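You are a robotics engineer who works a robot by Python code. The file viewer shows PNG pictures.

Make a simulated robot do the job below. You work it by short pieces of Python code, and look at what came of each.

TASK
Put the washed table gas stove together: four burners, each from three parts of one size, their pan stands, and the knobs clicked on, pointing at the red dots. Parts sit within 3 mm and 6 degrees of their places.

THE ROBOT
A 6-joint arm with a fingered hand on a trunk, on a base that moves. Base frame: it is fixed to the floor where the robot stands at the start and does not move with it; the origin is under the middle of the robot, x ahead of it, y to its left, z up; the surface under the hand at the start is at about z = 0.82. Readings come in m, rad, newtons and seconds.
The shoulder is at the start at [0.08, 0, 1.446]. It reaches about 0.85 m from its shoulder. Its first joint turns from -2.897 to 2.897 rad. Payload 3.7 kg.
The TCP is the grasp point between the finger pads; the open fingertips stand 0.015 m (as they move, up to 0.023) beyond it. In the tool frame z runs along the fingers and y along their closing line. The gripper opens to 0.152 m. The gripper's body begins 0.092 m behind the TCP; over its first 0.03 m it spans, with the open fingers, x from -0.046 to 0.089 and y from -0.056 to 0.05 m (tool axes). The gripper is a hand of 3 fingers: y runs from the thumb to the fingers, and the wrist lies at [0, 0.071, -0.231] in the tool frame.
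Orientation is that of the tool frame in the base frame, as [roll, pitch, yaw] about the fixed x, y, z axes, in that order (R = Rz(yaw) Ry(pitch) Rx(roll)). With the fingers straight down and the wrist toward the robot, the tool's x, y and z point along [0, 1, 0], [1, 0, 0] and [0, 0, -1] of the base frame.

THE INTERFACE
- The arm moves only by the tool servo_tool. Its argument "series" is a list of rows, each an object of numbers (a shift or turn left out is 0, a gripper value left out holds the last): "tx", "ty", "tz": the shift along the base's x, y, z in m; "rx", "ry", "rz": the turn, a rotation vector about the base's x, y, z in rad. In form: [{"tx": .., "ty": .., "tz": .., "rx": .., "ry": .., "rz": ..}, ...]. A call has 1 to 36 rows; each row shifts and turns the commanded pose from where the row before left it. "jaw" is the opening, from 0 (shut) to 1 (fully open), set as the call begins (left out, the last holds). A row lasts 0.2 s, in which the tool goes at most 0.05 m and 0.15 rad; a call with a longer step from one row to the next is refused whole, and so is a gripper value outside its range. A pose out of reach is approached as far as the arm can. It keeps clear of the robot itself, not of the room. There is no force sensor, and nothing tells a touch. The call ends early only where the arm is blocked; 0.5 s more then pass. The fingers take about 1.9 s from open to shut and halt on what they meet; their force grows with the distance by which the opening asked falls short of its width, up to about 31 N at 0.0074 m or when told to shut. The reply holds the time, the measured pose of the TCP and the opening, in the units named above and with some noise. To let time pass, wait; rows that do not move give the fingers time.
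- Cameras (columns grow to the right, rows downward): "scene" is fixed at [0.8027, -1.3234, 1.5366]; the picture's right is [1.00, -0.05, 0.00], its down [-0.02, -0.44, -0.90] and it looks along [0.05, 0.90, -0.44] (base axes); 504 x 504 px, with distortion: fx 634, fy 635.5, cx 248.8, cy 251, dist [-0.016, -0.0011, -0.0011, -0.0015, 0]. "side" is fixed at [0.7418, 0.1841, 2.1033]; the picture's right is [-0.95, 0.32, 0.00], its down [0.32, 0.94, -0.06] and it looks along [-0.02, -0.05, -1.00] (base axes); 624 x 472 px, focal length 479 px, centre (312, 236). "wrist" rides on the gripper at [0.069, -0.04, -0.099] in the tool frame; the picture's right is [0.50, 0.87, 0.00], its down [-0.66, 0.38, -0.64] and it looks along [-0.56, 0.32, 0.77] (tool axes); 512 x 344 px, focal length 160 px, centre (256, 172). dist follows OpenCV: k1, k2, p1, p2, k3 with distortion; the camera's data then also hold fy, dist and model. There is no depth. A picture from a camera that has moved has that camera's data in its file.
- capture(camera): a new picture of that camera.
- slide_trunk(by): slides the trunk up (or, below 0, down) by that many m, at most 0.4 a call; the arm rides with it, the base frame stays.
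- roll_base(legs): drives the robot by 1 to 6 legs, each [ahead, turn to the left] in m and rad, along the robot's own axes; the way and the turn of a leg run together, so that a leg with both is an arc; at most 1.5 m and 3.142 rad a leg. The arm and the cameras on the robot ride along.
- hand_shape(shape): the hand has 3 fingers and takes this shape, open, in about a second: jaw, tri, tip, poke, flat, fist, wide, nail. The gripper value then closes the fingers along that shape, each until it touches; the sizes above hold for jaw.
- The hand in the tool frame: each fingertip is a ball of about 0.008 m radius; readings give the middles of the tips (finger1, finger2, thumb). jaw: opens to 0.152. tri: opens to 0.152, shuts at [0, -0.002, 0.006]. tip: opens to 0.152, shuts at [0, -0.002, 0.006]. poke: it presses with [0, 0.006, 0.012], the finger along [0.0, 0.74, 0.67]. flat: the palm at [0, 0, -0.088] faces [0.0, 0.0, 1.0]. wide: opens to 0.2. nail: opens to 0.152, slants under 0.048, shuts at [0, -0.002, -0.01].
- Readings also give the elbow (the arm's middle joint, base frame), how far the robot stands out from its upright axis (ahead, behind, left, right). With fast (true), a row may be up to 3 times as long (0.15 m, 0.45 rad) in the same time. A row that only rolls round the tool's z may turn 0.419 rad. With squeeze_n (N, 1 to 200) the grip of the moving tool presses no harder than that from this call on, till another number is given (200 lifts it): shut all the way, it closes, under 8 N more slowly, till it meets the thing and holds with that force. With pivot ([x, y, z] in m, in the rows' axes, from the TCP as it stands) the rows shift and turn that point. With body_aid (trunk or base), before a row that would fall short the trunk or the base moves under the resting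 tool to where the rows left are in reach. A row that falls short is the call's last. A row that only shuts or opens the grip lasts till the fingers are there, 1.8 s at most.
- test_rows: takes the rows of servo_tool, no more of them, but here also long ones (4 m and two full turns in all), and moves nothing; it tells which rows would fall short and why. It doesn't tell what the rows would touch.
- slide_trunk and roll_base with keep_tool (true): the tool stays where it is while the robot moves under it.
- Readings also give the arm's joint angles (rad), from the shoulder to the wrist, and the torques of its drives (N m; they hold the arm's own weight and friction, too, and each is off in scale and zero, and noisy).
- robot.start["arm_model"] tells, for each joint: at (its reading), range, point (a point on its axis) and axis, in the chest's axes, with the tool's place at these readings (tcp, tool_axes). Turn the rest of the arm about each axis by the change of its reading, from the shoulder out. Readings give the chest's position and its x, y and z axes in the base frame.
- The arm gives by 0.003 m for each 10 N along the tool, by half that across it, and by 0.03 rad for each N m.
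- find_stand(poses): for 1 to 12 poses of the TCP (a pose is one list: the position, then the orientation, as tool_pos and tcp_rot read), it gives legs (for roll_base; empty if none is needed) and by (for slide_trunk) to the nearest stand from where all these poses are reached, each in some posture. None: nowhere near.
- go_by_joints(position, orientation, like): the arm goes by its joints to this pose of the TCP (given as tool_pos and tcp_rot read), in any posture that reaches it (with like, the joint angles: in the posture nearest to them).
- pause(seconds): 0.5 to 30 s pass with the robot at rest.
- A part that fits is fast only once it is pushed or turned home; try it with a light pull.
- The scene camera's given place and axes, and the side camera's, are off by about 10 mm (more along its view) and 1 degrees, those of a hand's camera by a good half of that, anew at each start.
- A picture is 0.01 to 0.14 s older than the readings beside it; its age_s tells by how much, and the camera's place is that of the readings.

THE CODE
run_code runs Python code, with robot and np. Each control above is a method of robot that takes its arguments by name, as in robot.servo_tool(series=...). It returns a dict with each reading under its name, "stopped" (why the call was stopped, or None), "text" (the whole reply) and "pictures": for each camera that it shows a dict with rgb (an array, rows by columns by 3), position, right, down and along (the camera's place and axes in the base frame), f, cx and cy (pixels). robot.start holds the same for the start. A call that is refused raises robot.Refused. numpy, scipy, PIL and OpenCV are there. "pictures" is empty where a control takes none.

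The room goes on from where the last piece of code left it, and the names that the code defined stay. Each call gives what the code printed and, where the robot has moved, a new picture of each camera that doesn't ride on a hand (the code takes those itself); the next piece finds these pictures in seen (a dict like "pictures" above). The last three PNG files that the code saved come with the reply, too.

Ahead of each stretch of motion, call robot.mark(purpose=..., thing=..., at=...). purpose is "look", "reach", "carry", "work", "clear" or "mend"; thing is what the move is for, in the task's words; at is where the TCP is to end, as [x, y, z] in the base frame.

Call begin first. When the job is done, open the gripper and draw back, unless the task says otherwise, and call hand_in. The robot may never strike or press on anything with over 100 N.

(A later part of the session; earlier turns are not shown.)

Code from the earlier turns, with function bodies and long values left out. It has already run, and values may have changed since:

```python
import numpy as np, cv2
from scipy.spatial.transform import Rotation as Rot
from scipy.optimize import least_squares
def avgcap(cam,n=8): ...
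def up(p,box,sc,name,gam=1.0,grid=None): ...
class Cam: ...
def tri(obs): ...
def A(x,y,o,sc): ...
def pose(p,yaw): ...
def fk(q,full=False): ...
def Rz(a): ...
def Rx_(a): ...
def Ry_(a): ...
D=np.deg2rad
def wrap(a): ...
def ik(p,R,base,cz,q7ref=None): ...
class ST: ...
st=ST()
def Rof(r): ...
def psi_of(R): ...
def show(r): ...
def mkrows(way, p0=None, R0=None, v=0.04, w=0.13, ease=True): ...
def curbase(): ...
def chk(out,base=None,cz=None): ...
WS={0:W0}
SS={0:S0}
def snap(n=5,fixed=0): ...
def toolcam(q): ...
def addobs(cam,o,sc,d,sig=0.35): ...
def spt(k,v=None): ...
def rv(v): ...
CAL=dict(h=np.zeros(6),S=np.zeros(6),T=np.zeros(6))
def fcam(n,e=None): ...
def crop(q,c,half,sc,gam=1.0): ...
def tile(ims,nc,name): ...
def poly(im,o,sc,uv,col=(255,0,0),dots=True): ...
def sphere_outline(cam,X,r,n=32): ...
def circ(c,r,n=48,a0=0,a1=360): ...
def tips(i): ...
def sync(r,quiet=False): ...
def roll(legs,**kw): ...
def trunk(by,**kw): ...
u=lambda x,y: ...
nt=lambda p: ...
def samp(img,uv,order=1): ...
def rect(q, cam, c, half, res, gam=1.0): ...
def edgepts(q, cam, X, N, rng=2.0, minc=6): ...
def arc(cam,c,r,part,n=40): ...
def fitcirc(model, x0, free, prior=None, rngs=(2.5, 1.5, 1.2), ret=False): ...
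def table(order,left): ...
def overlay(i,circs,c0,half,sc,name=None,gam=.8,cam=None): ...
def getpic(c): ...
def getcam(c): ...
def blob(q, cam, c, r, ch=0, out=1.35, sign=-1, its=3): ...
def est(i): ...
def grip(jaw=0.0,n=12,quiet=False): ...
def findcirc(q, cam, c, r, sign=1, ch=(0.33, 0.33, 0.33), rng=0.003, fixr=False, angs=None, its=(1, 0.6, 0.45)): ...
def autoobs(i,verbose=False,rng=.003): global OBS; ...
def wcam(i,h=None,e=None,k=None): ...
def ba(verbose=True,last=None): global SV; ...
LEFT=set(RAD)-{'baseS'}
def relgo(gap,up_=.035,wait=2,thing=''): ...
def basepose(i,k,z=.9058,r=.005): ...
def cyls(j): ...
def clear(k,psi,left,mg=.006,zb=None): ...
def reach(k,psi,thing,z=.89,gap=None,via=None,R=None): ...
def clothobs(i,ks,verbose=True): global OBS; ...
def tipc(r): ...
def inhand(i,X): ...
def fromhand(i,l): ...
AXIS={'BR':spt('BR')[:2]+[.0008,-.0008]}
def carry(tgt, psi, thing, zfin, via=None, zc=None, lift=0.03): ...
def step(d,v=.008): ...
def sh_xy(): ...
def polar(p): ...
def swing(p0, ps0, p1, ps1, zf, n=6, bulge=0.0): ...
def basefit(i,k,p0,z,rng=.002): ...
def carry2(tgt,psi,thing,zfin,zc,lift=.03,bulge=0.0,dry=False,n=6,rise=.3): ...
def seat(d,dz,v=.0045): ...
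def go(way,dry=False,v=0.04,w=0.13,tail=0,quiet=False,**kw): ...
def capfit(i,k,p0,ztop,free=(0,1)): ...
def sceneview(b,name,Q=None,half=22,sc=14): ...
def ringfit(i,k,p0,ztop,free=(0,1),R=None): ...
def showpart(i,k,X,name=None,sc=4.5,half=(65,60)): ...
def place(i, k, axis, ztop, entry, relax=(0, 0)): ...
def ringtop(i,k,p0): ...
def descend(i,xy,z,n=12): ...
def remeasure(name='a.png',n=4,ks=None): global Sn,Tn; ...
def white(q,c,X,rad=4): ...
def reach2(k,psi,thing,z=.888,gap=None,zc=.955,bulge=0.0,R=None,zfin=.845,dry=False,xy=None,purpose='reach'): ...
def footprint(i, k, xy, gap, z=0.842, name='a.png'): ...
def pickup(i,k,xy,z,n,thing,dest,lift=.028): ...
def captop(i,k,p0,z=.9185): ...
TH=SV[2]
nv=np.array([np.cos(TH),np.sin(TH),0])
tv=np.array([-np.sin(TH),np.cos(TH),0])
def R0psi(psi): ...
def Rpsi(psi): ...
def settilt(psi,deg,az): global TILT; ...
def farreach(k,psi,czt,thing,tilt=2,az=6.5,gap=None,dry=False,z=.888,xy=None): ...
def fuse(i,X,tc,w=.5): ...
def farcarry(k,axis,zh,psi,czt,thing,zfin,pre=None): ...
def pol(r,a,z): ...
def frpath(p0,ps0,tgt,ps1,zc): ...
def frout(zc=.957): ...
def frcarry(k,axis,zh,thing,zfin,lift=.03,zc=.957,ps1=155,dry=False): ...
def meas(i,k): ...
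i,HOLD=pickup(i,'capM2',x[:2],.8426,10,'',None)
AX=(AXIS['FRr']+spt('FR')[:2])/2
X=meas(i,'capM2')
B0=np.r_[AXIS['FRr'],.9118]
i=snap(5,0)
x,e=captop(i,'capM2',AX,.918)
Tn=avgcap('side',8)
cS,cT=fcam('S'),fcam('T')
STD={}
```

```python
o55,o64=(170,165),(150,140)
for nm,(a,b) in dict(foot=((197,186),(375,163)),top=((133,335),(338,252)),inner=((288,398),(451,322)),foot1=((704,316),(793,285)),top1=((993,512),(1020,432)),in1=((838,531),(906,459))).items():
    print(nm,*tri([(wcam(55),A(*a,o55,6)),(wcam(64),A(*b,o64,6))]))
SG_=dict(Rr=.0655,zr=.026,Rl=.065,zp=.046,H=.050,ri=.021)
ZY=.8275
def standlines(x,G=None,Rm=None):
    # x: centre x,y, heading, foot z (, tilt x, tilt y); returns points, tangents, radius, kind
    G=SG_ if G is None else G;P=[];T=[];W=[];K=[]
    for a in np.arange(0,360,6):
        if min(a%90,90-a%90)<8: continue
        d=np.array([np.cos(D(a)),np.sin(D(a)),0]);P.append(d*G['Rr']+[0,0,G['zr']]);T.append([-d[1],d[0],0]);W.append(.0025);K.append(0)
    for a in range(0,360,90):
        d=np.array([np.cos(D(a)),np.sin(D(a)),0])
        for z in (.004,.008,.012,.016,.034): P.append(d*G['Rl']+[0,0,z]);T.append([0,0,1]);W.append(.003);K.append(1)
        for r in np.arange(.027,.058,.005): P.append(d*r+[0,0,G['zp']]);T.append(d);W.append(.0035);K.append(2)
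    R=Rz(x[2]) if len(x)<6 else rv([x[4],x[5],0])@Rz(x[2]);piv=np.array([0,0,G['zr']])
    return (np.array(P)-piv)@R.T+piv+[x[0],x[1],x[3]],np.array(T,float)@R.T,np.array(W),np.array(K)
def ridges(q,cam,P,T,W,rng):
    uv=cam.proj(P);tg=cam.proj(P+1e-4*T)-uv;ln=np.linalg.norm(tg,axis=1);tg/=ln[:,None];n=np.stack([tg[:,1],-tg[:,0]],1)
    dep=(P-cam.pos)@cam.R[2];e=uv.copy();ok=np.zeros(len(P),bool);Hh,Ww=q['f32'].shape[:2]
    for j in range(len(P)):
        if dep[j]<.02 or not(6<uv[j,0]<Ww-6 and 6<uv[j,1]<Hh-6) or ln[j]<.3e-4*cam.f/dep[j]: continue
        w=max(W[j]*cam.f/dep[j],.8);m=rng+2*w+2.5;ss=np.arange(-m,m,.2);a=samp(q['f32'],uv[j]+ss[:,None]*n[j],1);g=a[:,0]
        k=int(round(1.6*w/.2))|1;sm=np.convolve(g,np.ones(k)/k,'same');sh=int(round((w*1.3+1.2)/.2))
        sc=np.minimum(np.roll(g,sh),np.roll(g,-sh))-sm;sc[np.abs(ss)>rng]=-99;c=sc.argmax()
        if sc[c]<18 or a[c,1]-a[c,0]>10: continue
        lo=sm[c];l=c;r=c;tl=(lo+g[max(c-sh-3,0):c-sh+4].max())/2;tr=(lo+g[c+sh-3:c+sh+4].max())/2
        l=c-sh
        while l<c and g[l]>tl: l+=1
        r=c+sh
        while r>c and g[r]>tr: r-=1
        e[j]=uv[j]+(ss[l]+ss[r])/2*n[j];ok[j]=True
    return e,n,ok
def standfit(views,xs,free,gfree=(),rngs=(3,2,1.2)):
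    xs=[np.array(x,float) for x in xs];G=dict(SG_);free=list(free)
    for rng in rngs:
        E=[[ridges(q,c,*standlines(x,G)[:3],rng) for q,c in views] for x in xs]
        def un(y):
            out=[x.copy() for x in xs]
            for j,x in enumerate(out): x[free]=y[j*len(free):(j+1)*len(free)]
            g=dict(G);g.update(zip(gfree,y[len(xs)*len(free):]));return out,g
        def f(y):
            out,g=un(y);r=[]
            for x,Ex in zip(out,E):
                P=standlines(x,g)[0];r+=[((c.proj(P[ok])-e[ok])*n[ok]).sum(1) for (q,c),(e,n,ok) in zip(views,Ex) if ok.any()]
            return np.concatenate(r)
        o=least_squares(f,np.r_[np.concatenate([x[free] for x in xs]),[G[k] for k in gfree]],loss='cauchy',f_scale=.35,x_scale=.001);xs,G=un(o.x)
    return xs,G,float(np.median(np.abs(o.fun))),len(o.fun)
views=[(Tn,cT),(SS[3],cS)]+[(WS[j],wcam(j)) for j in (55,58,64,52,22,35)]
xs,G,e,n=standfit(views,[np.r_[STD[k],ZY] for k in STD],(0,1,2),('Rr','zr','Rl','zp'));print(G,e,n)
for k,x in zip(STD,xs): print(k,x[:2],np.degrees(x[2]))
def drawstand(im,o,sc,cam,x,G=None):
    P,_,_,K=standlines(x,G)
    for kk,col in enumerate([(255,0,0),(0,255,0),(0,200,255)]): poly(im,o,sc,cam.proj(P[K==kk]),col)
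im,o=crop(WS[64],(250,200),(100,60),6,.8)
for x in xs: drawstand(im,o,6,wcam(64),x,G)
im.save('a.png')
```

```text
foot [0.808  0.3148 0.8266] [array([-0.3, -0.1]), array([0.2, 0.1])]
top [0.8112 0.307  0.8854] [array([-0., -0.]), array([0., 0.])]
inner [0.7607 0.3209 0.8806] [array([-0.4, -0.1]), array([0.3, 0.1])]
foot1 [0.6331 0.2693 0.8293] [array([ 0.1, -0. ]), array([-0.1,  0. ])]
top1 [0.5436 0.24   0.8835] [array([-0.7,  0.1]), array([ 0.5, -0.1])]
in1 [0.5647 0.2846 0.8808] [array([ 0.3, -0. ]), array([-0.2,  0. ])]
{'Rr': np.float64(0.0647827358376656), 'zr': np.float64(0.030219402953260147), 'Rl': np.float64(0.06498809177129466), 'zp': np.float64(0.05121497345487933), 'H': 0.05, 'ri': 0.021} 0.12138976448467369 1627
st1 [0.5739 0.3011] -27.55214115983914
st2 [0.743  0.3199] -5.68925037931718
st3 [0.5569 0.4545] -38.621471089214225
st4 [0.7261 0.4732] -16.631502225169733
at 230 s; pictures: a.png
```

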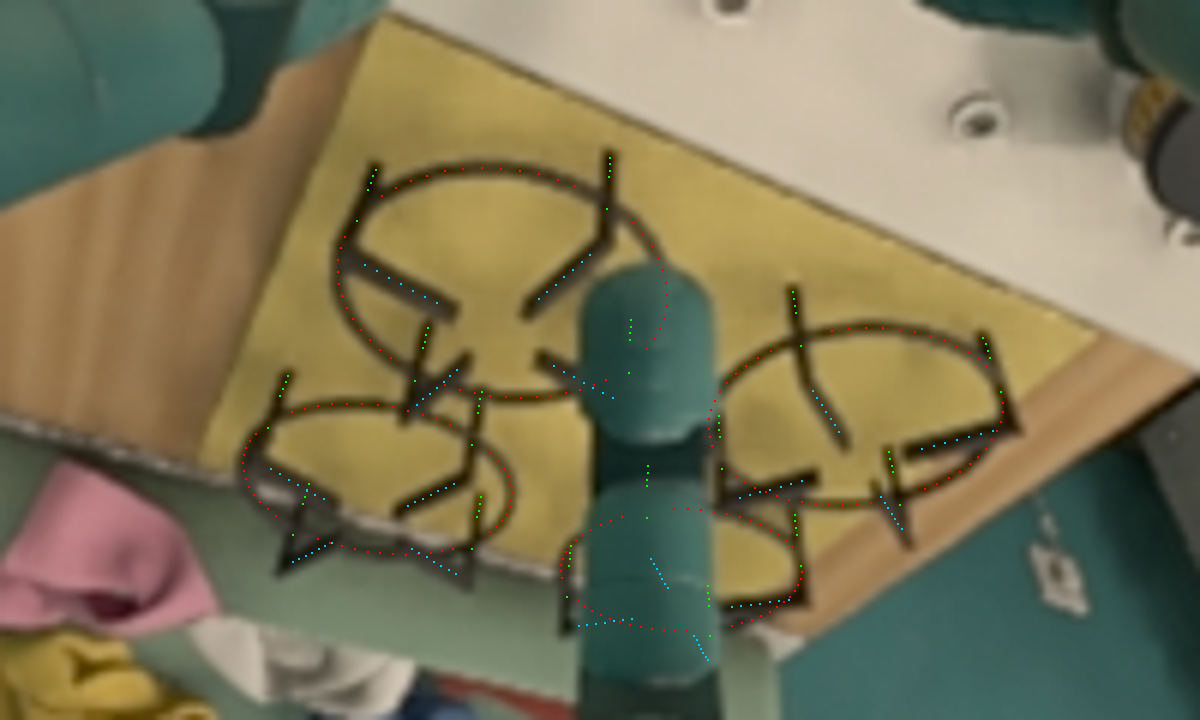

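```python
SG_.update({k:float(v) for k,v in G.items()});SG_['H']=.056
STD={k:x for k,x in zip(STD,xs)};SLEFT=set(STD);LEGH=TH+np.pi/4
print('basket rim',[nt(cT.onz(np.array(u_),z)) for u_ in [(400.,383),(455.,358)] for z in (.83,.90)])
def sclear(k,psi,left,gap=.148):
    c=1;x=STD[k]
    for a in (180,60,-60):
        f=x[:2]+(gap/2+.009)*np.array([np.cos(D(psi+a)),np.sin(D(psi+a))]);t=f@tv[:2]
        c=min([c,t-.1175-.012,.47-t-.012]+[np.linalg.norm(f-STD[j][:2])-.068-.012 for j in left if j!=k])
    return c
def elbow_ok(o,B):
    e=Rz(B[2]).T@(o['el']-np.array([B[0],B[1],0]));return np.hypot(max(e[0]+.08,0),max(abs(e[1])-.12,0))-.098
def feas(xy,psi,B,cz,zs):
    o=[ik(np.r_[xy,z],R0psi(psi),B,cz) for z in zs]
    if any(v is None for v in o): return -1
    if any(v['q'][6]>0 for v in o): return -1
    return min(min(v['mar'],(.603-v['d'])*20,elbow_ok(v,B)*10+.1) for v in o)
def plan(B,cz,order,socks,verbose=False):
    left=set(STD);tot=[]
    for k,b in zip(order,socks):
        best=(-9,)
        hd=np.degrees(STD[k][2]);dl=np.degrees(LEGH)-hd
        for m in range(-2,12):
            pg=hd+15+30*m;c=sclear(k,pg,left)
            if c<.003: continue
            fg=feas(STD[k][:2],pg,B,cz,(.857,.965))
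            if fg<0: continue
            for j in range(-3,3):
                pp=pg+dl+90*j;fp=feas(spt(b)[:2],pp,B,cz,(.91,.97))
                sc=min(fg,fp,c*30,.3)-abs(pp-pg)*.0003
                if sc>best[0]: best=(sc,k,b,round(pg,1),round(pp,1),round(c*1000),round(fg,2),round(fp,2))
        tot.append(best);left.discard(k)
    if verbose:
        for t in tot: print(t)
    return min(t[0] for t in tot)
import itertools
res=[]
for nb,tb,hb in [(.30,.03,25),(.27,.03,25),(.30,.08,25),(.30,-.02,25),(.27,.08,40),(.30,.03,45)]:
    p_=nb*nv+tb*tv;B_=(p_[0],p_[1],TH+D(hb))
    for cz_ in (1.44,1.469):
        for order in (['st1','st2','st3','st4'],['st2','st1','st4','st3'],['st1','st3','st2','st4'],['st2','st4','st1','st3']):
            res.append((plan(B_,cz_,order,['BR','FR','BL','FL']),nb,tb,hb,cz_,order))
res.sort(key=lambda r:-r[0])
for r_ in res[:8]: print(r_)
_,nb,tb,hb,cz_,order=res[0];p_=nb*nv+tb*tv;plan((p_[0],p_[1],TH+D(hb)),cz_,order,['BR','FR','BL','FL'],True);
```

```text
basket rim [array([0.6806, 0.4804, 0.83  ]), array([0.6847, 0.4594, 0.9   ]), array([0.5222, 0.4843, 0.83  ]), array([0.535 , 0.4632, 0.9   ])]
(np.float64(0.20515958903942288), 0.3, 0.03, 25, 1.469, ['st2', 'st4', 'st1', 'st3'])
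(np.float64(0.20328658074785233), 0.3, 0.03, 25, 1.469, ['st2', 'st1', 'st4', 'st3'])
(np.float64(0.14913978969170416), 0.27, 0.03, 25, 1.44, ['st2', 'st1', 'st4', 'st3'])
(np.float64(0.14913978969170416), 0.27, 0.03, 25, 1.44, ['st2', 'st4', 'st1', 'st3'])
(np.float64(0.12976857446505619), 0.3, 0.03, 25, 1.44, ['st2', 'st4', 'st1', 'st3'])
(np.float64(0.12649238278465536), 0.3, 0.03, 25, 1.44, ['st2', 'st1', 'st4', 'st3'])
(np.float64(0.11541570032757797), 0.3, 0.03, 45, 1.44, ['st2', 'st1', 'st4', 'st3'])
(np.float64(0.11541570032757797), 0.3, 0.03, 45, 1.44, ['st2', 'st4', 'st1', 'st3'])
(np.float64(0.2100535985493061), 'st2', 'BR', np.float64(129.3), np.float64(96.5), 7, np.float64(0.27), np.float64(0.43))
(np.float64(0.20515958903942288), 'st4', 'FR', np.float64(208.4), np.float64(96.5), 19, np.float64(0.24), np.float64(0.46))
(np.float64(0.20656277242825316), 'st1', 'BL', np.float64(197.4), np.float64(96.5), 26, np.float64(0.39), np.float64(0.24))
(np.float64(0.2730345792970533), 'st3', 'FL', np.float64(216.4), np.float64(126.5), 28, np.float64(0.36), np.float64(0.38))
at 230 s; pictures: none, as the robot has not moved
```

```python
robot.mark(purpose='reach',thing='pan stand',at=[*map(float,STD['st2'][:2]),.858])
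roll([[-0.32,0],[0,1.14],[0.19,0],[0.14,-0.68]])
B,cz=curbase();print(nt(np.array([B[0],B[1],0])),np.degrees(B[2]-TH))
st.p=(st.p+np.array(st.r['tool_pos']))/2
for order in (['st2','st4','st1','st3'],['st2','st1','st4','st3']):
    for socks in (['BR','FR','BL','FL'],['BR','BL','FR','FL']): print(order,socks);plan(B,cz,order,socks,True)
```

```text
t 238.3 stop None pos [0.4251 0.2223 0.9548] psi -178.5 zax [-0.0016  0.002  -1.    ] gap 0.063 base [0.3012, 0.0618, 0.562] cz 1.4697
   q [-1.136, -0.55, 0.0, 2.353, -0.717, -1.812, -1.642] tau [0.73, -0.81, -0.36, 3.96, -0.81, -0.02, -0.06]
cmd est [0.4253 0.2163 0.9544] -178.7012372034952
[0.3063 0.0273 0.    ] 25.70643485205531
['st2', 'st4', 'st1', 'st3'] ['BR', 'FR', 'BL', 'FL']
(np.float64(0.2100535985493061), 'st2', 'BR', np.float64(129.3), np.float64(96.5), 7, np.float64(0.25), np.float64(0.52))
(np.float64(0.21620668389173248), 'st4', 'FR', np.float64(208.4), np.float64(96.5), 19, np.float64(0.25), np.float64(0.46))
(np.float64(0.19558980684896), 'st1', 'BL', np.float64(197.4), np.float64(96.5), 26, np.float64(0.36), np.float64(0.23))
(np.float64(0.2730345792970533), 'st3', 'FL', np.float64(216.4), np.float64(126.5), 28, np.float64(0.37), np.float64(0.38))
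['st2', 'st4', 'st1', 'st3'] ['BR', 'BL', 'FR', 'FL']
(np.float64(0.2100535985493061), 'st2', 'BR', np.float64(129.3), np.float64(96.5), 7, np.float64(0.25), np.float64(0.52))
(np.float64(0.19231361516855916), 'st4', 'BL', np.float64(208.4), np.float64(96.5), 19, np.float64(0.25), np.float64(0.23))
(np.float64(0.26971378031824084), 'st1', 'FR', np.float64(197.4), np.float64(96.5), 26, np.float64(0.36), np.float64(0.46))
(np.float64(0.2730345792970533), 'st3', 'FL', np.float64(216.4), np.float64(126.5), 28, np.float64(0.37), np.float64(0.38))
['st2', 'st1', 'st4', 'st3'] ['BR', 'FR', 'BL', 'FL']
(np.float64(0.2100535985493061), 'st2', 'BR', np.float64(129.3), np.float64(96.5), 7, np.float64(0.25), np.float64(0.52))
(np.float64(0.26971378031824084), 'st1', 'FR', np.float64(197.4), np.float64(96.5), 26, np.float64(0.36), np.float64(0.46))
(np.float64(0.19231361516855916), 'st4', 'BL', np.float64(208.4), np.float64(96.5), 19, np.float64(0.25), np.float64(0.23))
(np.float64(0.2730345792970533), 'st3', 'FL', np.float64(216.4), np.float64(126.5), 28, np.float64(0.37), np.float64(0.38))
['st2', 'st1', 'st4', 'st3'] ['BR', 'BL', 'FR', 'FL']
(np.float64(0.2100535985493061), 'st2', 'BR', np.float64(129.3), np.float64(96.5), 7, np.float64(0.25), np.float64(0.52))
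(np.float64(0.19558980684896), 'st1', 'BL', np.float64(197.4), np.float64(96.5), 26, np.float64(0.36), np.float64(0.23))
(np.float64(0.21620668389173248), 'st4', 'FR', np.float64(208.4), np.float64(96.5), 19, np.float64(0.25), np.float64(0.46))
(np.float64(0.2730345792970533), 'st3', 'FL', np.float64(216.4), np.float64(126.5), 28, np.float64(0.37), np.float64(0.38))
at 238 s; pictures: scene, side
```

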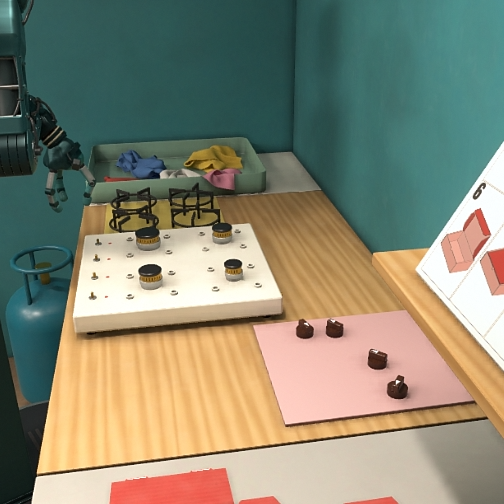

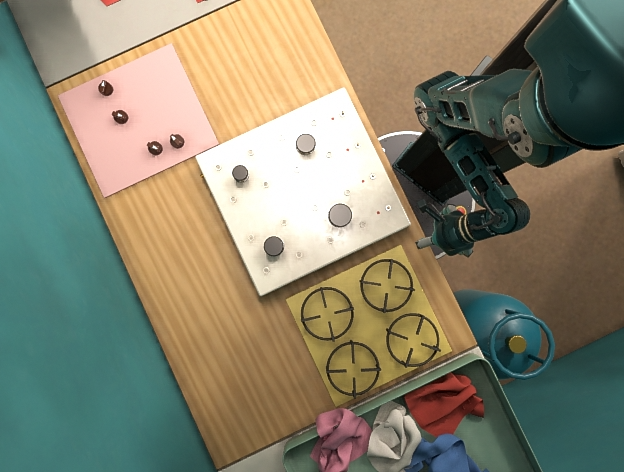

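```python
Sn=avgcap('scene',8);Tn=avgcap('side',8);cS,cT=fcam('S'),fcam('T')
CAPR={'BR':.0196,'FL':.0291,'FR':.0246,'BL':.0246}
def checkcaps():
    for b,R in CAPR.items():
        m=lambda x:[(Tn,cT,[x[0],x[1],x[2]-.002],x[3],'all'),(Sn,cS,[x[0],x[1],x[2]-.001],x[3],(100,260))]
        x,e=fitcirc(m,[*spt(b)[:2],.918,R],(0,1,2,3),rngs=(2,1.2));print(b,'off mm',np.round((x[:2]-spt(b)[:2])*1000,1),'top',round(x[2],4),'R',round(x[3],4),round(e,2))
checkcaps()
tile([sceneview(b,None,Sn,18,9) for b in ('FL','BL','FR','BR')],4,'a.png')
xs,_,e,n=standfit([(Tn,cT),(Sn,cS)],[STD[k] for k in STD],(0,1,2),rngs=(2,1.2))
for k,x in zip(STD,xs): print(k,(x-STD[k])[:2]*1000,np.degrees(x[2]-STD[k][2]))
for pg in np.arange(123,137,2): print(pg,round(sclear('st2',pg,SLEFT)*1000))
```

```text
BR off mm [-0.6 -1.1] top 0.9185 R 0.0199 0.13
FL off mm [-0.9  1.9] top 0.9184 R 0.0297 0.16
FR off mm [-1.   0.4] top 0.9197 R 0.0237 0.22
BL off mm [0.7 0.6] top 0.9189 R 0.0248 0.25
st1 [0.0808 0.1981] 0.05103443002663958
st2 [0.0453 0.0286] -0.04328463009457464
st3 [0.0484 0.0117] 0.030885304822508404
st4 [0.0884 0.0212] 0.005482627583099864
123 7
125 7
127 7
129 7
131 7
133 5
135 3
at 238 s; pictures: a.png
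```

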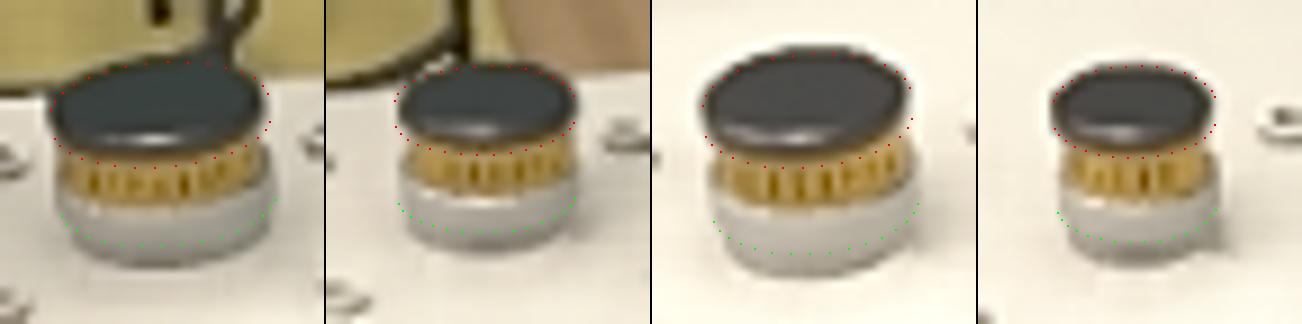

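```python
ims=[]
for b,o_ in (('FR',(-.0008,.0007)),('BL',(.001,.0005))):
    P=spt(b)[:2]+o_;R=CAPR[b];im,o=crop(Sn,cS.proj(np.r_[P,.902]),16,18,.8)
    poly(im,o,18,cS.proj(circ(np.r_[P,.917],R,60)));poly(im,o,18,cS.proj(arc(cS,np.r_[P,.912],R,(-90,90),30)[0]),(255,255,0));poly(im,o,18,cS.proj(arc(cS,np.r_[spt(b)[:2],.8985],R,(-90,90),30)[0]),(0,255,0));ims.append(im)
tile(ims,2,'a.png')
ims=[]
for j,b in ((83,'FR'),(46,'FL'),(29,'BR')):
    x,e=captop(j,{'FR':'capM2','FL':'capL','BR':'capS'}[b],spt(b),.9185)
    ims.append(overlay(j,[(np.r_[x[:2],.9173],CAPR[b]),(np.r_[spt(b)[:2],.8985],CAPR[b]),(np.r_[spt(b)[:2],.8885],CAPR[b])],np.r_[x[:2],.91],42,5,gam=.6))
tile(ims,3,'b.png')
```

```text
at 238 s; pictures: a.png, b.png
```

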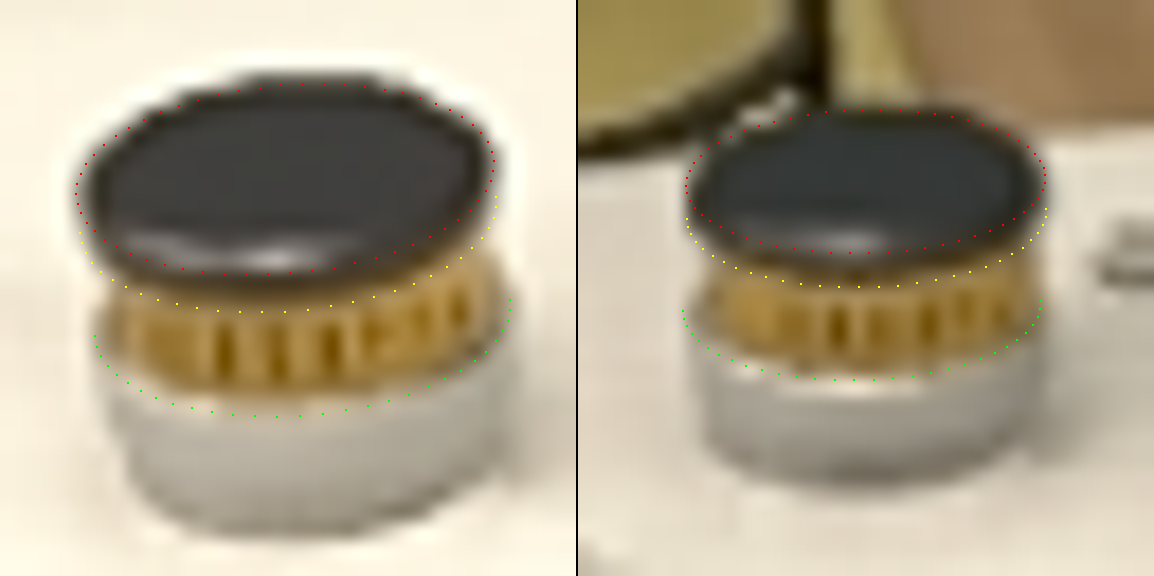

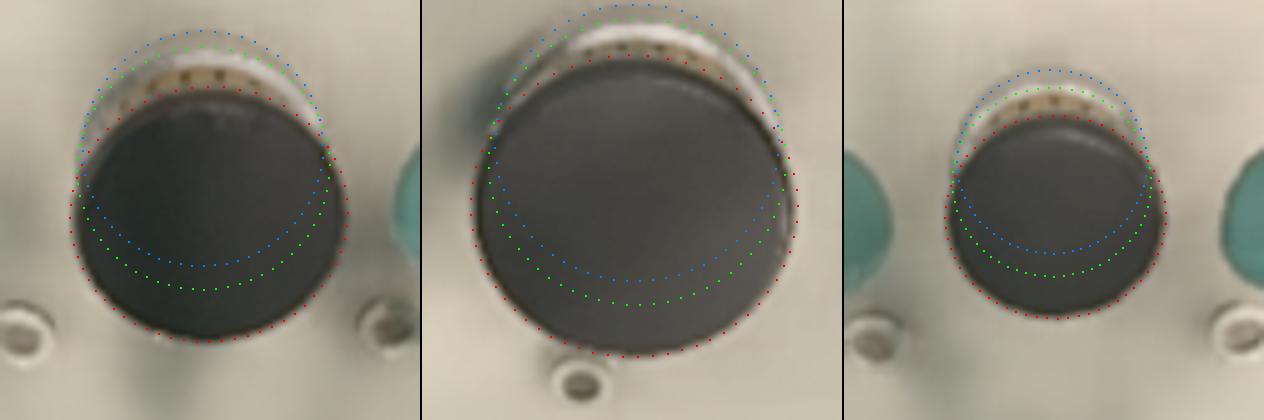

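```python
TILT=np.eye(3);B,cz=curbase();hb=np.degrees(B[2])
def checked(way,v,w=.145,extra=None):
    rows,out=mkrows(way,v=v,w=w);t_=robot.test_rows(series=rows+(extra or []))['text'].split('\n')[0];print(chk(out),t_);return t_.startswith('every')
way=[(pol(.16,hb+36,.957),R0psi(hb+147)),(pol(.21,hb+27,.955),R0psi(hb+135)),(pol(.32,hb+8,.945),R0psi(hb+113)),(np.r_[STD['st2'][:2],.912],R0psi(129.3))];v=[.035,.04,.048,.045]
assert checked(way,v)
go(way,v=v,w=.145,jaw=.149/.152);i=snap(6,0)
(x,),_,e,n=standfit([(WS[i],wcam(i))],[STD['st2']],(0,1,2));print(x,np.degrees(x[2]),e,n,(x-STD['st2'])[:2],est(i)-st.p)
def showstand(i,x,name='a.png',sc=2.5):
    im,o=crop(WS[i],(256,172),(256,172),sc,.8);drawstand(im,o,sc,wcam(i),x);im.save(name)
showstand(i,x)
```

```text
n=10 minmargin 0.16 elbowz 1.127 maxdq 0.21 dmax 0.537 every row is in reach
t 240.8 stop None pos [0.7392 0.3211 0.9149] psi 129.8 zax [ 0.0001  0.0061 -1.    ] gap 0.1475 base [0.3012, 0.0618, 0.562] cz 1.4703
   q [-0.127, 0.38, 0.0, 1.243, -0.693, -1.607, -1.604] tau [-0.49, 10.98, -0.13, 5.07, -0.97, 0.1, 0.1]
snap 84
[ 0.7428  0.319  -0.0984  0.8275] -5.638750516987006 0.2655183580784047 72 [-0.0001 -0.0009] [-0.0038  0.0012  0.0029]
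at 241 s; pictures: scene, side, a.png
```

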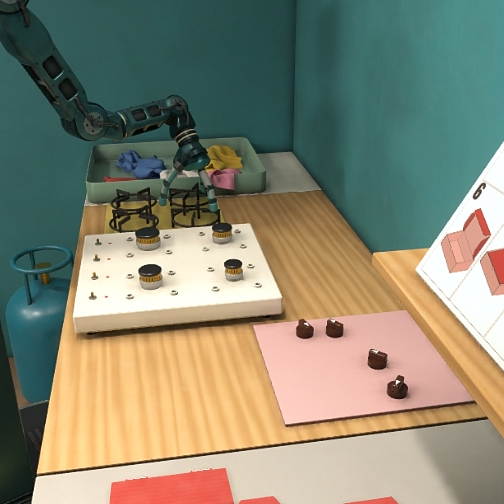

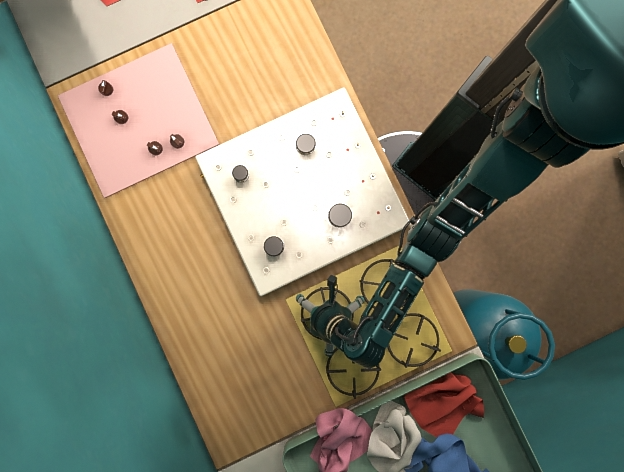

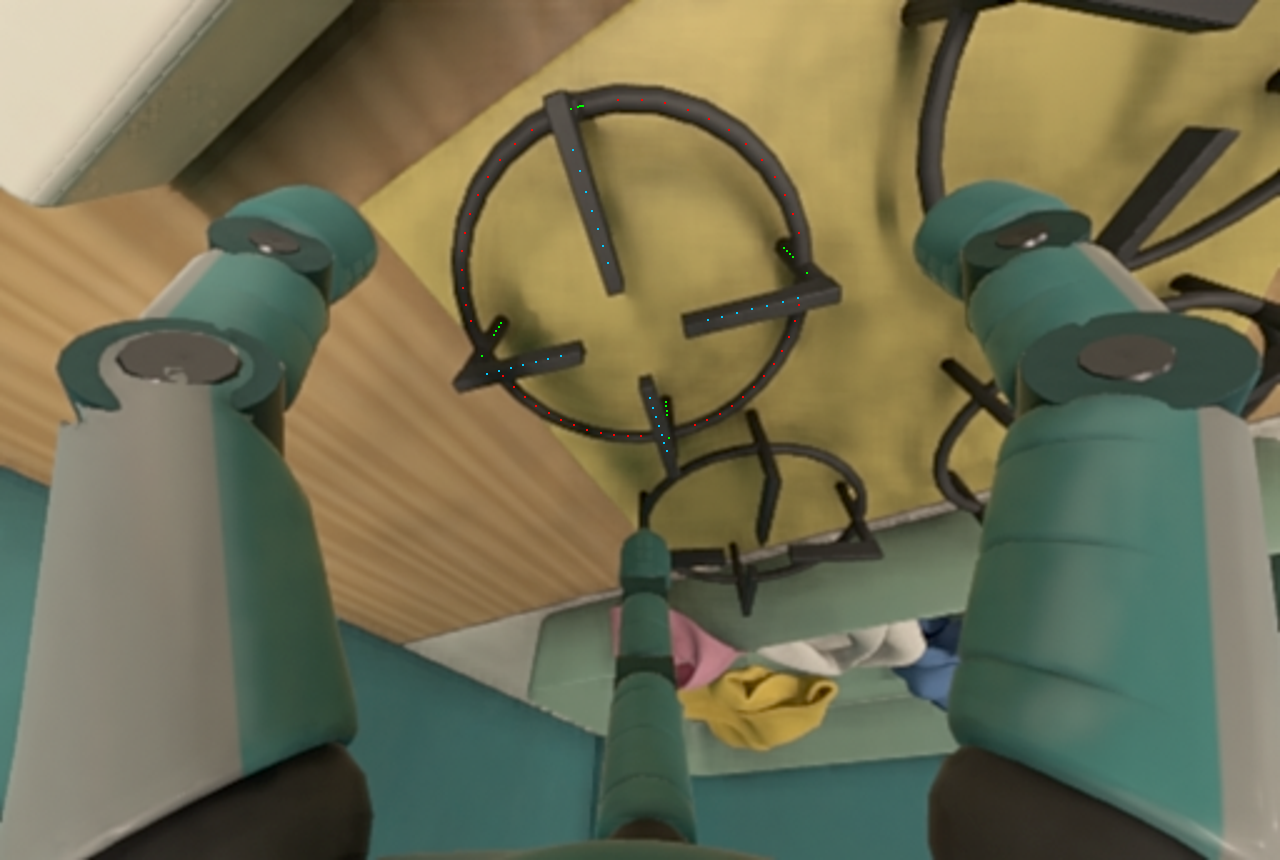

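```python
st.p=st.p+.75*(est(i)-st.p)
def standpick(i,x,z=.8565,n=15):
    e=est(i)-st.p;p1=np.r_[st.p[:2]+x[:2]-est(i)[:2]+.5*e[:2],z]
    go([(p1+[0,0,.04],None),(p1,None)],v=[.016,.016]);grip(0,n,True);i=snap(6,0)
    (x2,),_,e,n=standfit([(WS[i],wcam(i))],[np.r_[x[:4]]],(0,1,2));print('after grip',(x2-x)[:2]*1000,np.degrees(x2[2]-x[2]),e,n,'tips',tipc(st.r),'est-cmd',est(i)-st.p)
    return i,x2
i,x=standpick(i,x)
(x6,),_,e,n=standfit([(WS[i],wcam(i))],[np.r_[x,0,0]],range(6));print(x6,e,n)
showstand(i,x)
Q=avgcap('scene',3);im,o=crop(Q,cS.proj(np.r_[x[:2],.87]),(45,35),10,.7);im.save('b.png')
```

```text
t 242.4 stop None pos [0.7455 0.3218 0.8562] psi 129.8 zax [ 0.0001  0.0061 -1.    ] gap 0.1475 base [0.3012, 0.0618, 0.562] cz 1.4701
   q [-0.117, 0.443, 0.0, 0.909, -0.707, -1.395, -1.438] tau [0.21, 11.82, -0.34, 3.85, -0.95, 0.03, 0.03]
tips [[0.0647, 0.0369, 0.0057], [-0.0596, 0.0341, 0.0061], [-0.001, -0.0736, 0.0063]] gap 0.1285
snap 85
after grip [2.0915 2.7195] -0.7396274509911993 0.3074987288312063 52 tips [ 0.0034 -0.0014  0.0723] est-cmd [ 0.0023  0.0031 -0.0005]
[ 0.7445  0.322  -0.0983  0.827   0.006  -0.003 ] 0.19001700920492265 51
at 244 s; pictures: scene, side, a.png, b.png
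```

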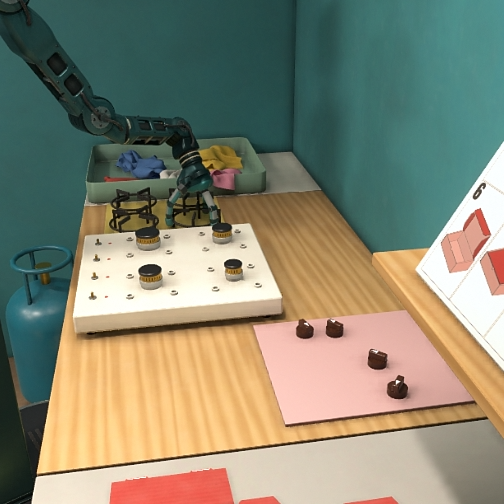

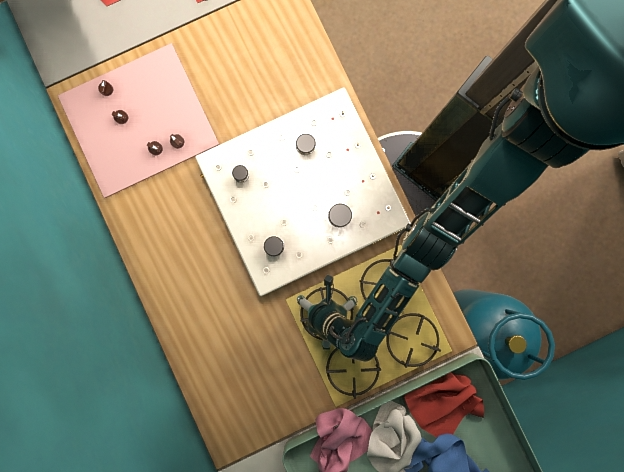

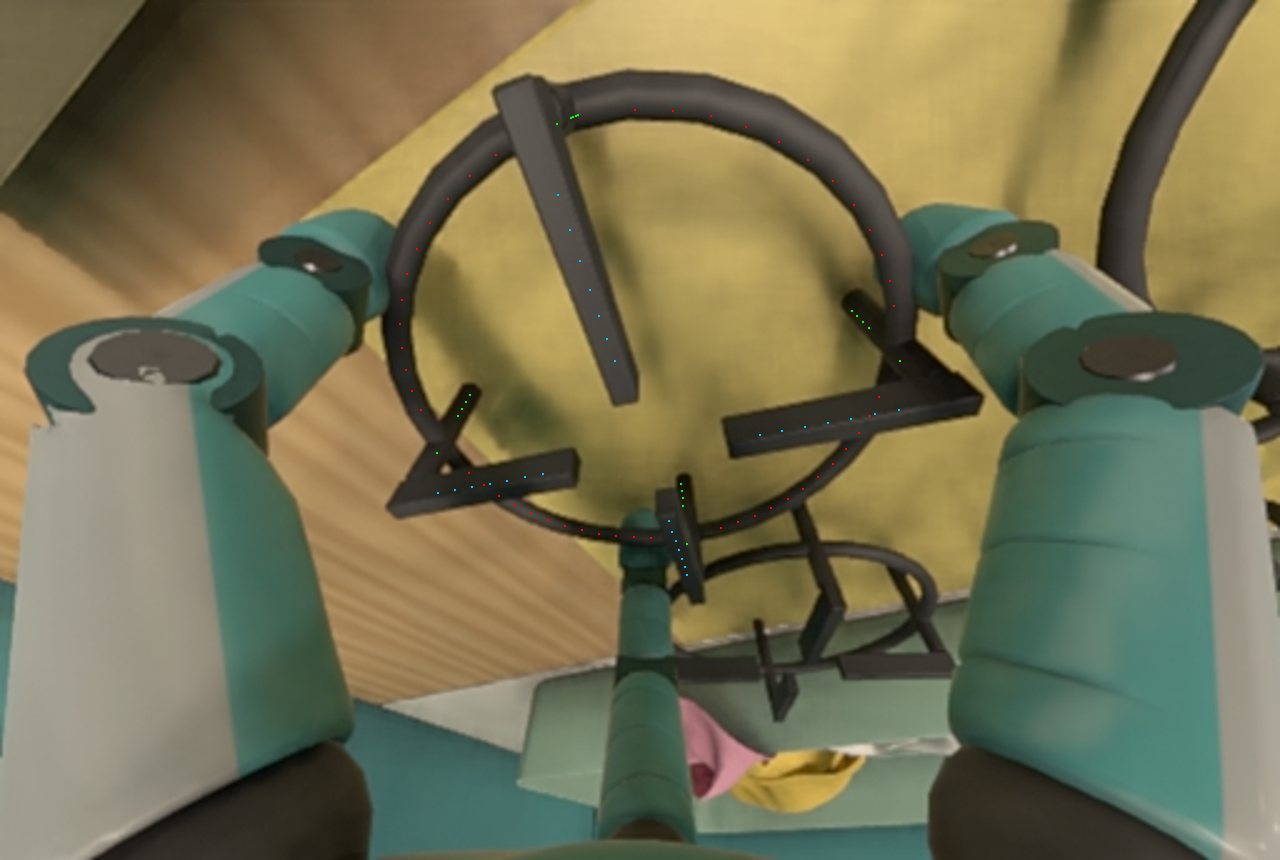

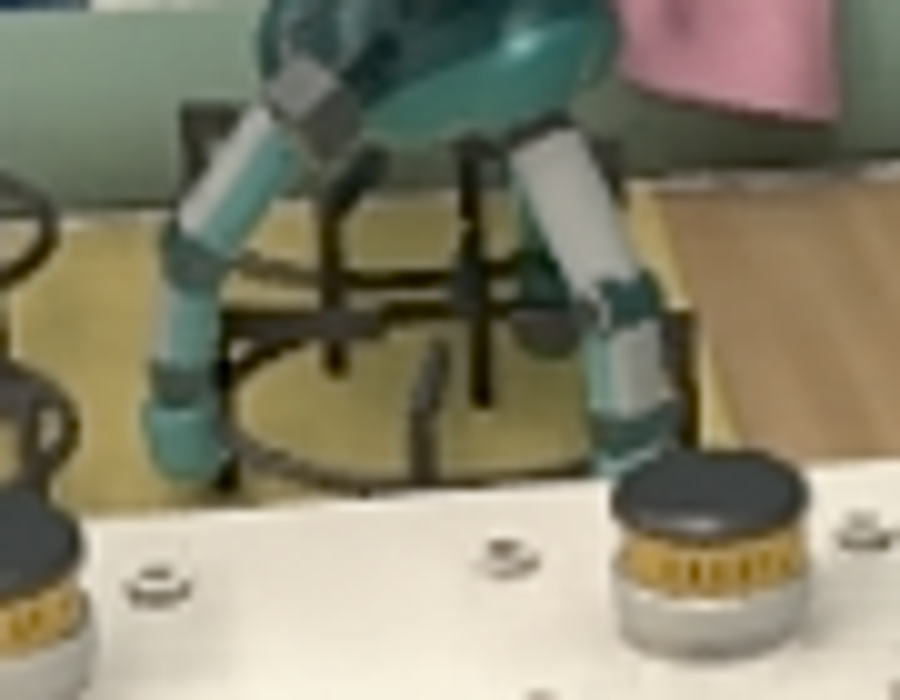

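```python
TC=tipc(st.r);c0=fromhand(i,np.r_[TC[:2],0])
(x6,),_,e,n=standfit([(WS[i],wcam(i))],[np.r_[c0[:2],x[2],ZY,0,0]],(0,1,2),rngs=(7,4,2));print(x6,np.degrees(x6[2]),e,n)
(x6,),_,e,n=standfit([(WS[i],wcam(i))],[x6],range(6),rngs=(3,2,1.5));print(x6,np.degrees(x6[2]),e,n)
(x7,),G,e,n=standfit([(WS[i],wcam(i))],[x6],(0,1,2,3),('zp',),rngs=(3,2,1.5));print(x7,np.degrees(x7[2]),G,e,n)
print(inhand(i,np.r_[x6[:2],x6[3]+SG_['zr']]),TC)
showstand(i,x6)
```

```text
[ 0.7449  0.3218 -0.1113  0.8275  0.      0.    ] -6.378728246830125 0.28736662163472837 53
[ 0.7445  0.3221 -0.0978  0.827   0.0073 -0.0016] -5.601615890367869 0.16280513766552585 55
[ 0.7446  0.322  -0.0987  0.8271  0.0073 -0.0016] -5.655444417633471 {'Rr': 0.0647827358376656, 'zr': 0.030219402953260147, 'Rl': 0.06498809177129466, 'zp': np.float64(0.05104787891488783), 'H': 0.056, 'ri': 0.021} 0.2212142169042735 55
[ 0.0008  0.0007 -0.0012] [ 0.0034 -0.0014  0.0723]
at 244 s; pictures: a.png
```

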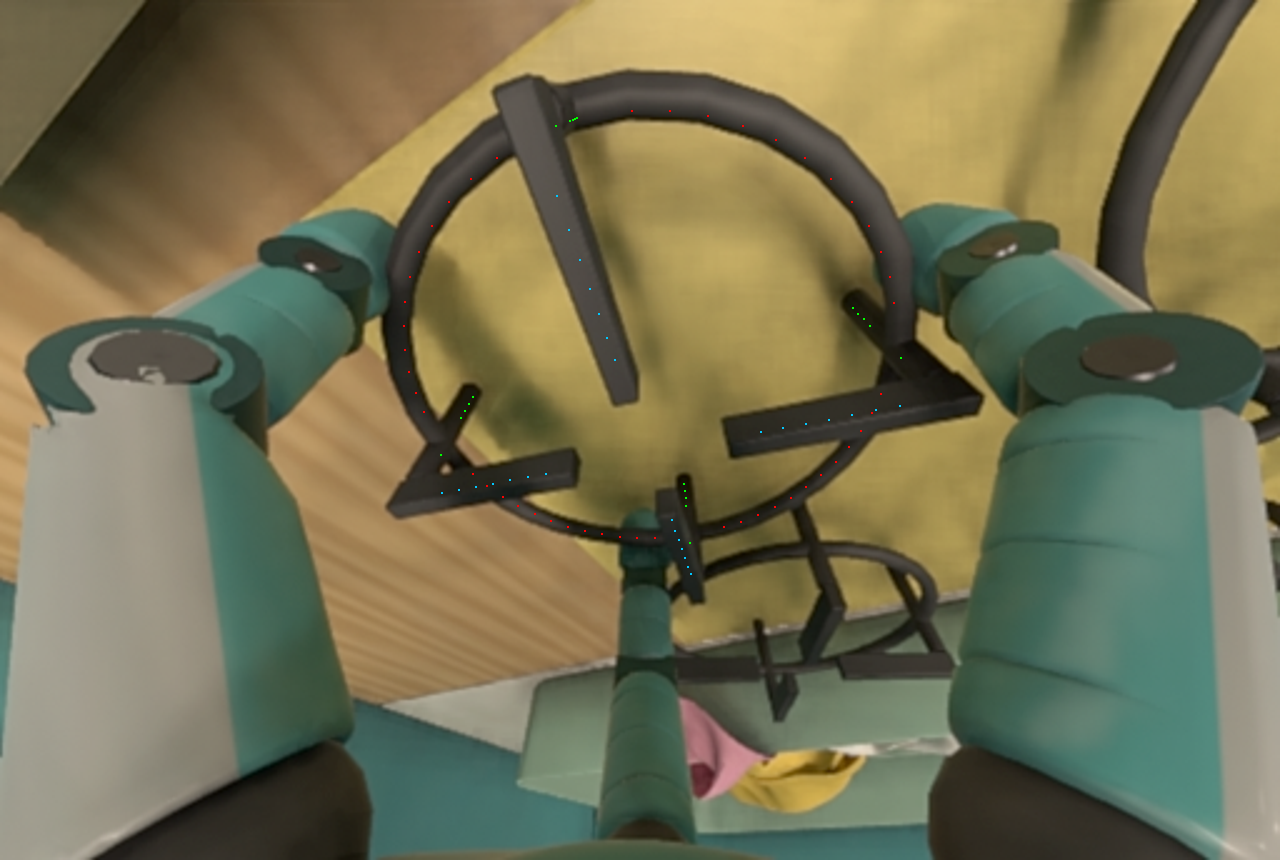

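```python
SG_.update(rw=.003,rl=.003,pw=.003,ph=.010,H=.056)
_ang=np.array([a for a in np.arange(0,360,4) if min(a%90,90-a%90)>=8])
def standR(x): return rv([x[4],x[5],0])@Rz(x[2])
def standsil(x,cam,G,sel=None):
    R=standR(x);piv=np.array([0,0,G['zr']]);o=piv+[x[0],x[1],x[3]];cp=R.T@(cam.pos-o)+piv
    d=np.stack([np.cos(D(_ang)),np.sin(D(_ang)),0*_ang],1);P=[d*G['Rr']+piv];T=[np.cross([0,0,1.],d)];r=[np.full(len(d),G['rw'])]
    L=np.array([[1,0,0],[0,1,0],[-1,0,0],[0,-1,0.]]);zs=np.array([.004,.007,.010,.013,.016,.019,.022,.037,.041])
    P.append((L[:,None]*G['Rl']+zs[None,:,None]*np.array([0,0,1.])).reshape(-1,3));T.append(np.tile([0,0,1.],(4*len(zs),1)));r.append(np.full(4*len(zs),G['rl']))
    P=np.concatenate(P);T=np.concatenate(T);r=np.concatenate(r);v=P-cp;n=np.cross(T,v);sn=np.linalg.norm(n,axis=1)/np.linalg.norm(v,axis=1);n/=np.linalg.norm(n,axis=1,keepdims=True)
    X=[P+n*r[:,None],P-n*r[:,None]];N=[n,-n];TT=[T,T];good=[sn>.3]*2
    for l in L:
        w=np.cross([0,0,1.],l);rs=np.arange(.024,.060,.004);C=np.array([sw*w*G['pw']+[0,0,G['H']-sz*G['ph']] for sw in(1,-1) for sz in(0,1)])
        nn=np.cross(l,C.mean(0)+l*.04-cp);nn/=np.linalg.norm(nn);u_=((C-cp)@nn)/np.linalg.norm(np.cross(l,C-cp),axis=1)
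        for sg,c_ in((1,C[u_.argmax()]),(-1,C[u_.argmin()])):
            X.append(c_+rs[:,None]*l);N.append(np.tile(nn*sg,(len(rs),1)));TT.append(np.tile(l,(len(rs),1)));good.append(np.ones(len(rs),bool))
    return (np.concatenate(X)-piv)@R.T+o,np.concatenate(N)@R.T,np.concatenate(TT)@R.T,np.concatenate(good)
def siledges(q,cam,X,N,T,good,rng):
    uv=cam.proj(X);tg=cam.proj(X+1e-4*T)-uv;tg/=np.linalg.norm(tg,axis=1,keepdims=True);n=np.stack([tg[:,1],-tg[:,0]],1)
    n*=np.sign(((cam.proj(X+1e-4*N)-uv)*n).sum(1))[:,None];Hh,Ww=q['f32'].shape[:2]
    ss=np.arange(-rng-1.5,rng+1.51,.1);a=samp(q['f32'],uv[:,None]+ss[None,:,None]*n[:,None],1);pr=np.log(a[...,0]+25)+a[...,0]/120
    g=(pr[:,10:]-pr[:,:-10])[:,10:-10];s2=ss[15:-15];j=g.argmax(1);ar=np.arange(len(X));ins=a[ar,j+2];ou=a[ar,j+28]
    ok=good&(j>0)&(j<len(s2)-1)&(ou[:,0]-ins[:,0]>22)&(ins[:,0]<115)&(np.abs(ins[:,1]-ins[:,0])<11)&(ou[:,1]-ou[:,0]<12)&(uv.min(1)>4)&(uv[:,0]<Ww-4)&(uv[:,1]<Hh-4)
    return uv+s2[j][:,None]*n,n,ok
def standfit2(views,x,free,gfree=(),rngs=(5,3,2,1.2)):
    x=np.r_[x,np.zeros(6-len(x))];G=dict(SG_);free=list(free)
    for rng in rngs:
        E=[siledges(q,c,*standsil(x,c,G),rng) for q,c in views]
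        def un(y):
            xx=x.copy();xx[free]=y[:len(free)];g=dict(G);g.update(zip(gfree,map(float,y[len(free):])));return xx,g
        def f(y):
            xx,g=un(y);return np.concatenate([((c.proj(standsil(xx,c,g)[0])-e)*n).sum(1)[ok] for (q,c),(e,n,ok) in zip(views,E)])
        o=least_squares(f,np.r_[x[free],[G[k] for k in gfree]],loss='cauchy',f_scale=max(.35,rng/4),x_scale=.001);x,G=un(o.x)
    return x,G,float(np.median(np.abs(o.fun))),len(o.fun)
def showstand(i,x,name='a.png',sc=2.5,extra=None):
    c=wcam(i);im,o=crop(WS[i],(256,142),(216,132),sc,.8);X,_,_,g=standsil(x,c,SG_);poly(im,o,sc,c.proj(X[g]))
    for cc,r in (extra or []): poly(im,o,sc,c.proj(circ(cc,r,24)),(0,255,0))
    im.save(name)
V=[(WS[84],wcam(84))]
xa,G,e,n=standfit2(V,np.r_[STD['st2']],(0,1,2),('Rr','rw','rl','pw','ph','H','zr'));print(xa,np.degrees(xa[2]),{k:round(v,4) for k,v in G.items()},e,n)
V=[(WS[i],wcam(i))]
xb,G,e,n=standfit2(V,np.r_[c0[:2],xa[2],ZY],(0,1,2),(),(8,5,3));print(xb,np.degrees(xb[2]),e,n)
xb,G,e,n=standfit2(V,xb,(0,1,2,3,4,5),('Rr','rw','rl','pw','ph','H'),(3,2,1.2));print(xb,np.degrees(xb[2]),{k:round(v,4) for k,v in G.items()},e,n)
print(inhand(i,np.r_[xb[:2],xb[3]+SG_['zr']]),TC);G0=dict(SG_);SG_.update(G);showstand(i,xb);SG_.update(G0)
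```

```text
[ 0.7428  0.3191 -0.098   0.8275  0.      0.    ] -5.613706745172641 {'Rr': 0.065, 'zr': 0.0305, 'Rl': 0.065, 'zp': 0.0512, 'H': 0.0558, 'ri': 0.021, 'rw': 0.0031, 'rl': 0.0034, 'pw': 0.0027, 'ph': 0.0085} 0.19931162913425393 227
[ 0.7439  0.3202 -0.0994  0.8275  0.      0.    ] -5.697519259181814 0.8355666282613183 208
[ 0.7439  0.3202 -0.1014  0.8284  0.0029  0.0005] -5.80912665552402 {'Rr': 0.0649, 'zr': 0.0302, 'Rl': 0.065, 'zp': 0.0512, 'H': 0.0555, 'ri': 0.021, 'rw': 0.0032, 'rl': 0.0035, 'pw': 0.0028, 'ph': 0.0083} 0.21515734018367422 207
[ 0.0024 -0.0003 -0.0026] [ 0.0034 -0.0014  0.0723]
at 244 s; pictures: a.png
```

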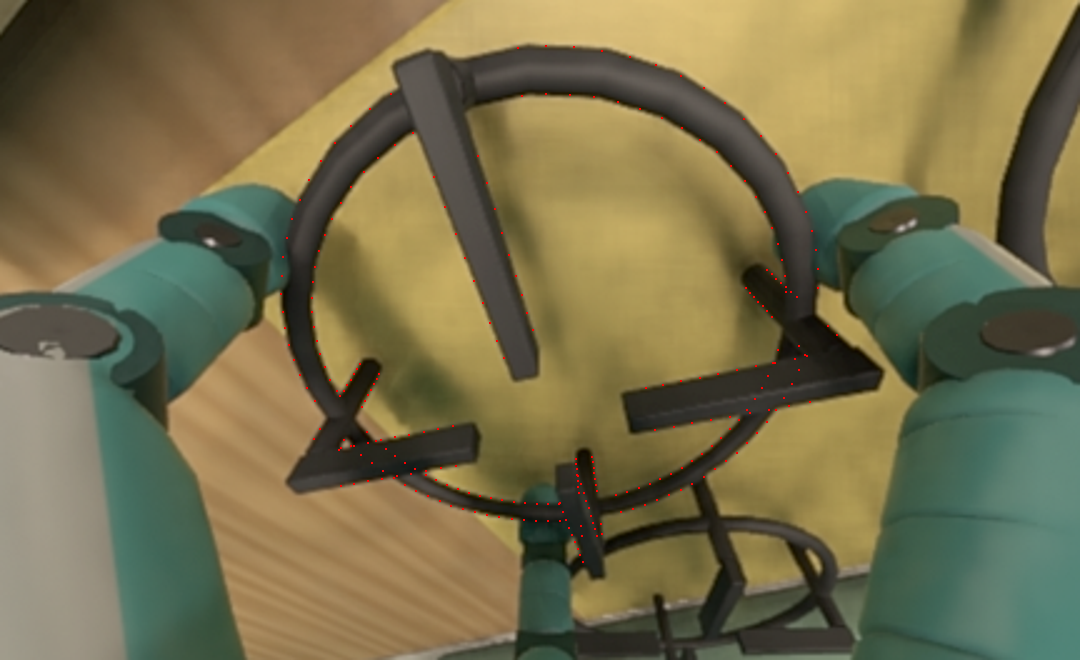

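```python
SG_.update(Rr=.065,zr=.0304,Rl=.065,rw=.0032,rl=.0035,pw=.0028,ph=.0084,H=.0556)
def Rest(i): return rv(CAL.get(i,np.zeros(6))[3:])@WS[i]['R']
def stand_inhand(i,x): return inhand(i,np.r_[x[:2],x[3]+SG_['zr']]),Rest(i).T@standR(x)
def stand_fromhand(i,SH):
    c=fromhand(i,SH[0]);R=Rest(i)@SH[1];h=np.arctan2(R[1,0],R[0,0]);t=Rot.from_matrix(R@Rz(h).T).as_rotvec();return np.r_[c[:2],h,c[2]-SG_['zr'],t[:2]]
def feet(x): return np.array([standR(x)@np.array([np.cos(a)*.065,np.sin(a)*.065,-SG_['zr']]) for a in np.arange(4)*np.pi/2])+[x[0],x[1],x[3]+SG_['zr']]
def standerr(x,b):
    F=feet(x);d=spt(b)[:2]-F[:,:2].mean(0);dy=(LEGH-x[2]+np.pi/4)%(np.pi/2)-np.pi/4;return d,dy,F[:,2]
xb,G,e,n=standfit2(V,xb,range(6),(),(2,1.2));SH=stand_inhand(i,xb);print(xb,SH[0]);SLEFT.discard('st2')
def standcarry(b,psi_nom,zc=.975,bulge=0.0,lift=.06):
    # heading of the hand that puts the legs on the cups
    R=R0psi(psi_nom)@SH[1];h=np.arctan2(R[1,0],R[0,0]);psi=psi_nom+np.degrees((LEGH-h+np.pi/4)%(np.pi/2)-np.pi/4)
    tgt=np.r_[spt(b)[:2],.894+SG_['zr']]-R0psi(psi)@SH[0];p0=st.p+[0,0,lift];ps0=psi_of(st.R)%360
    w=swing(p0,ps0,tgt,psi,lambda f:min(zc,p0[2]+.35*f) if f<1 else zc-.012,6,bulge)
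    way=[(p0,None)]+w+[(tgt,R0psi(psi))];v=[.028]+[.045]*6+[.018];print('psi',psi)
    assert checked(way,v,extra=[dict(tz=-.015)])
    robot.mark(purpose='carry',thing='pan stand',at=[float(tgt[0]),float(tgt[1]),float(tgt[2]-.014)])
    go(way,v=v,w=.145);assert abs(tipc(st.r)[2]-.0723)<.003
    i=snap(6,0);print(autoobs(i));ba(False);print('pose corr',CAL.get(i,np.zeros(6))*1000,'est-cmd',est(i)-st.p);return i
i=standcarry('BR',96.5,lift=.07)
x0=stand_fromhand(i,SH);x,_,e,n=standfit2([(WS[i],wcam(i))],x0,range(6),(),(4,2,1.2));print(x0,x,e,n,standerr(x,'BR'))
showstand(i,x,extra=[(spt('BR_'+c_),.0055) for c_ in('fl','fr','bl','br')])
```

```text
[ 0.7439  0.3203 -0.1011  0.8281  0.0022  0.001 ] [ 0.0023 -0.0002 -0.0025]
psi 97.08461458196949
n=16 minmargin 0.28 elbowz 1.168 maxdq 0.14 dmax 0.573 every row is in reach
t 247.7 stop None pos [ 0.8392 -0.0831  0.9213] psi 97.2 zax [-0.0023  0.0023 -1.    ] gap 0.1278 base [0.3012, 0.0618, 0.562] cz 1.4701
   q [0.819, 0.583, 0.0, 0.92, -0.67, -1.278, -1.826] tau [-0.18, 13.89, -0.52, 5.31, -1.12, 0.18, 0.07]
snap 86
['BL_br', 'BR_bl', 'BR_br', 'BR_fl']
pose corr [-0.3201 -0.0565 -0.3841 -0.2419 -0.1781  0.7203] est-cmd [ 0.0014  0.0015 -0.001 ]
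[ 0.8366 -0.0837 -0.6694  0.893   0.0026  0.0035] [ 0.8365 -0.0839 -0.6705  0.8931  0.0065  0.0002] 0.2782493231151712 190 (array([-0.0013, -0.0015]), np.float64(-0.0015571104555540671), array([0.8928, 0.8934, 0.8933, 0.8927]))
at 248 s; pictures: scene, side, a.png
```

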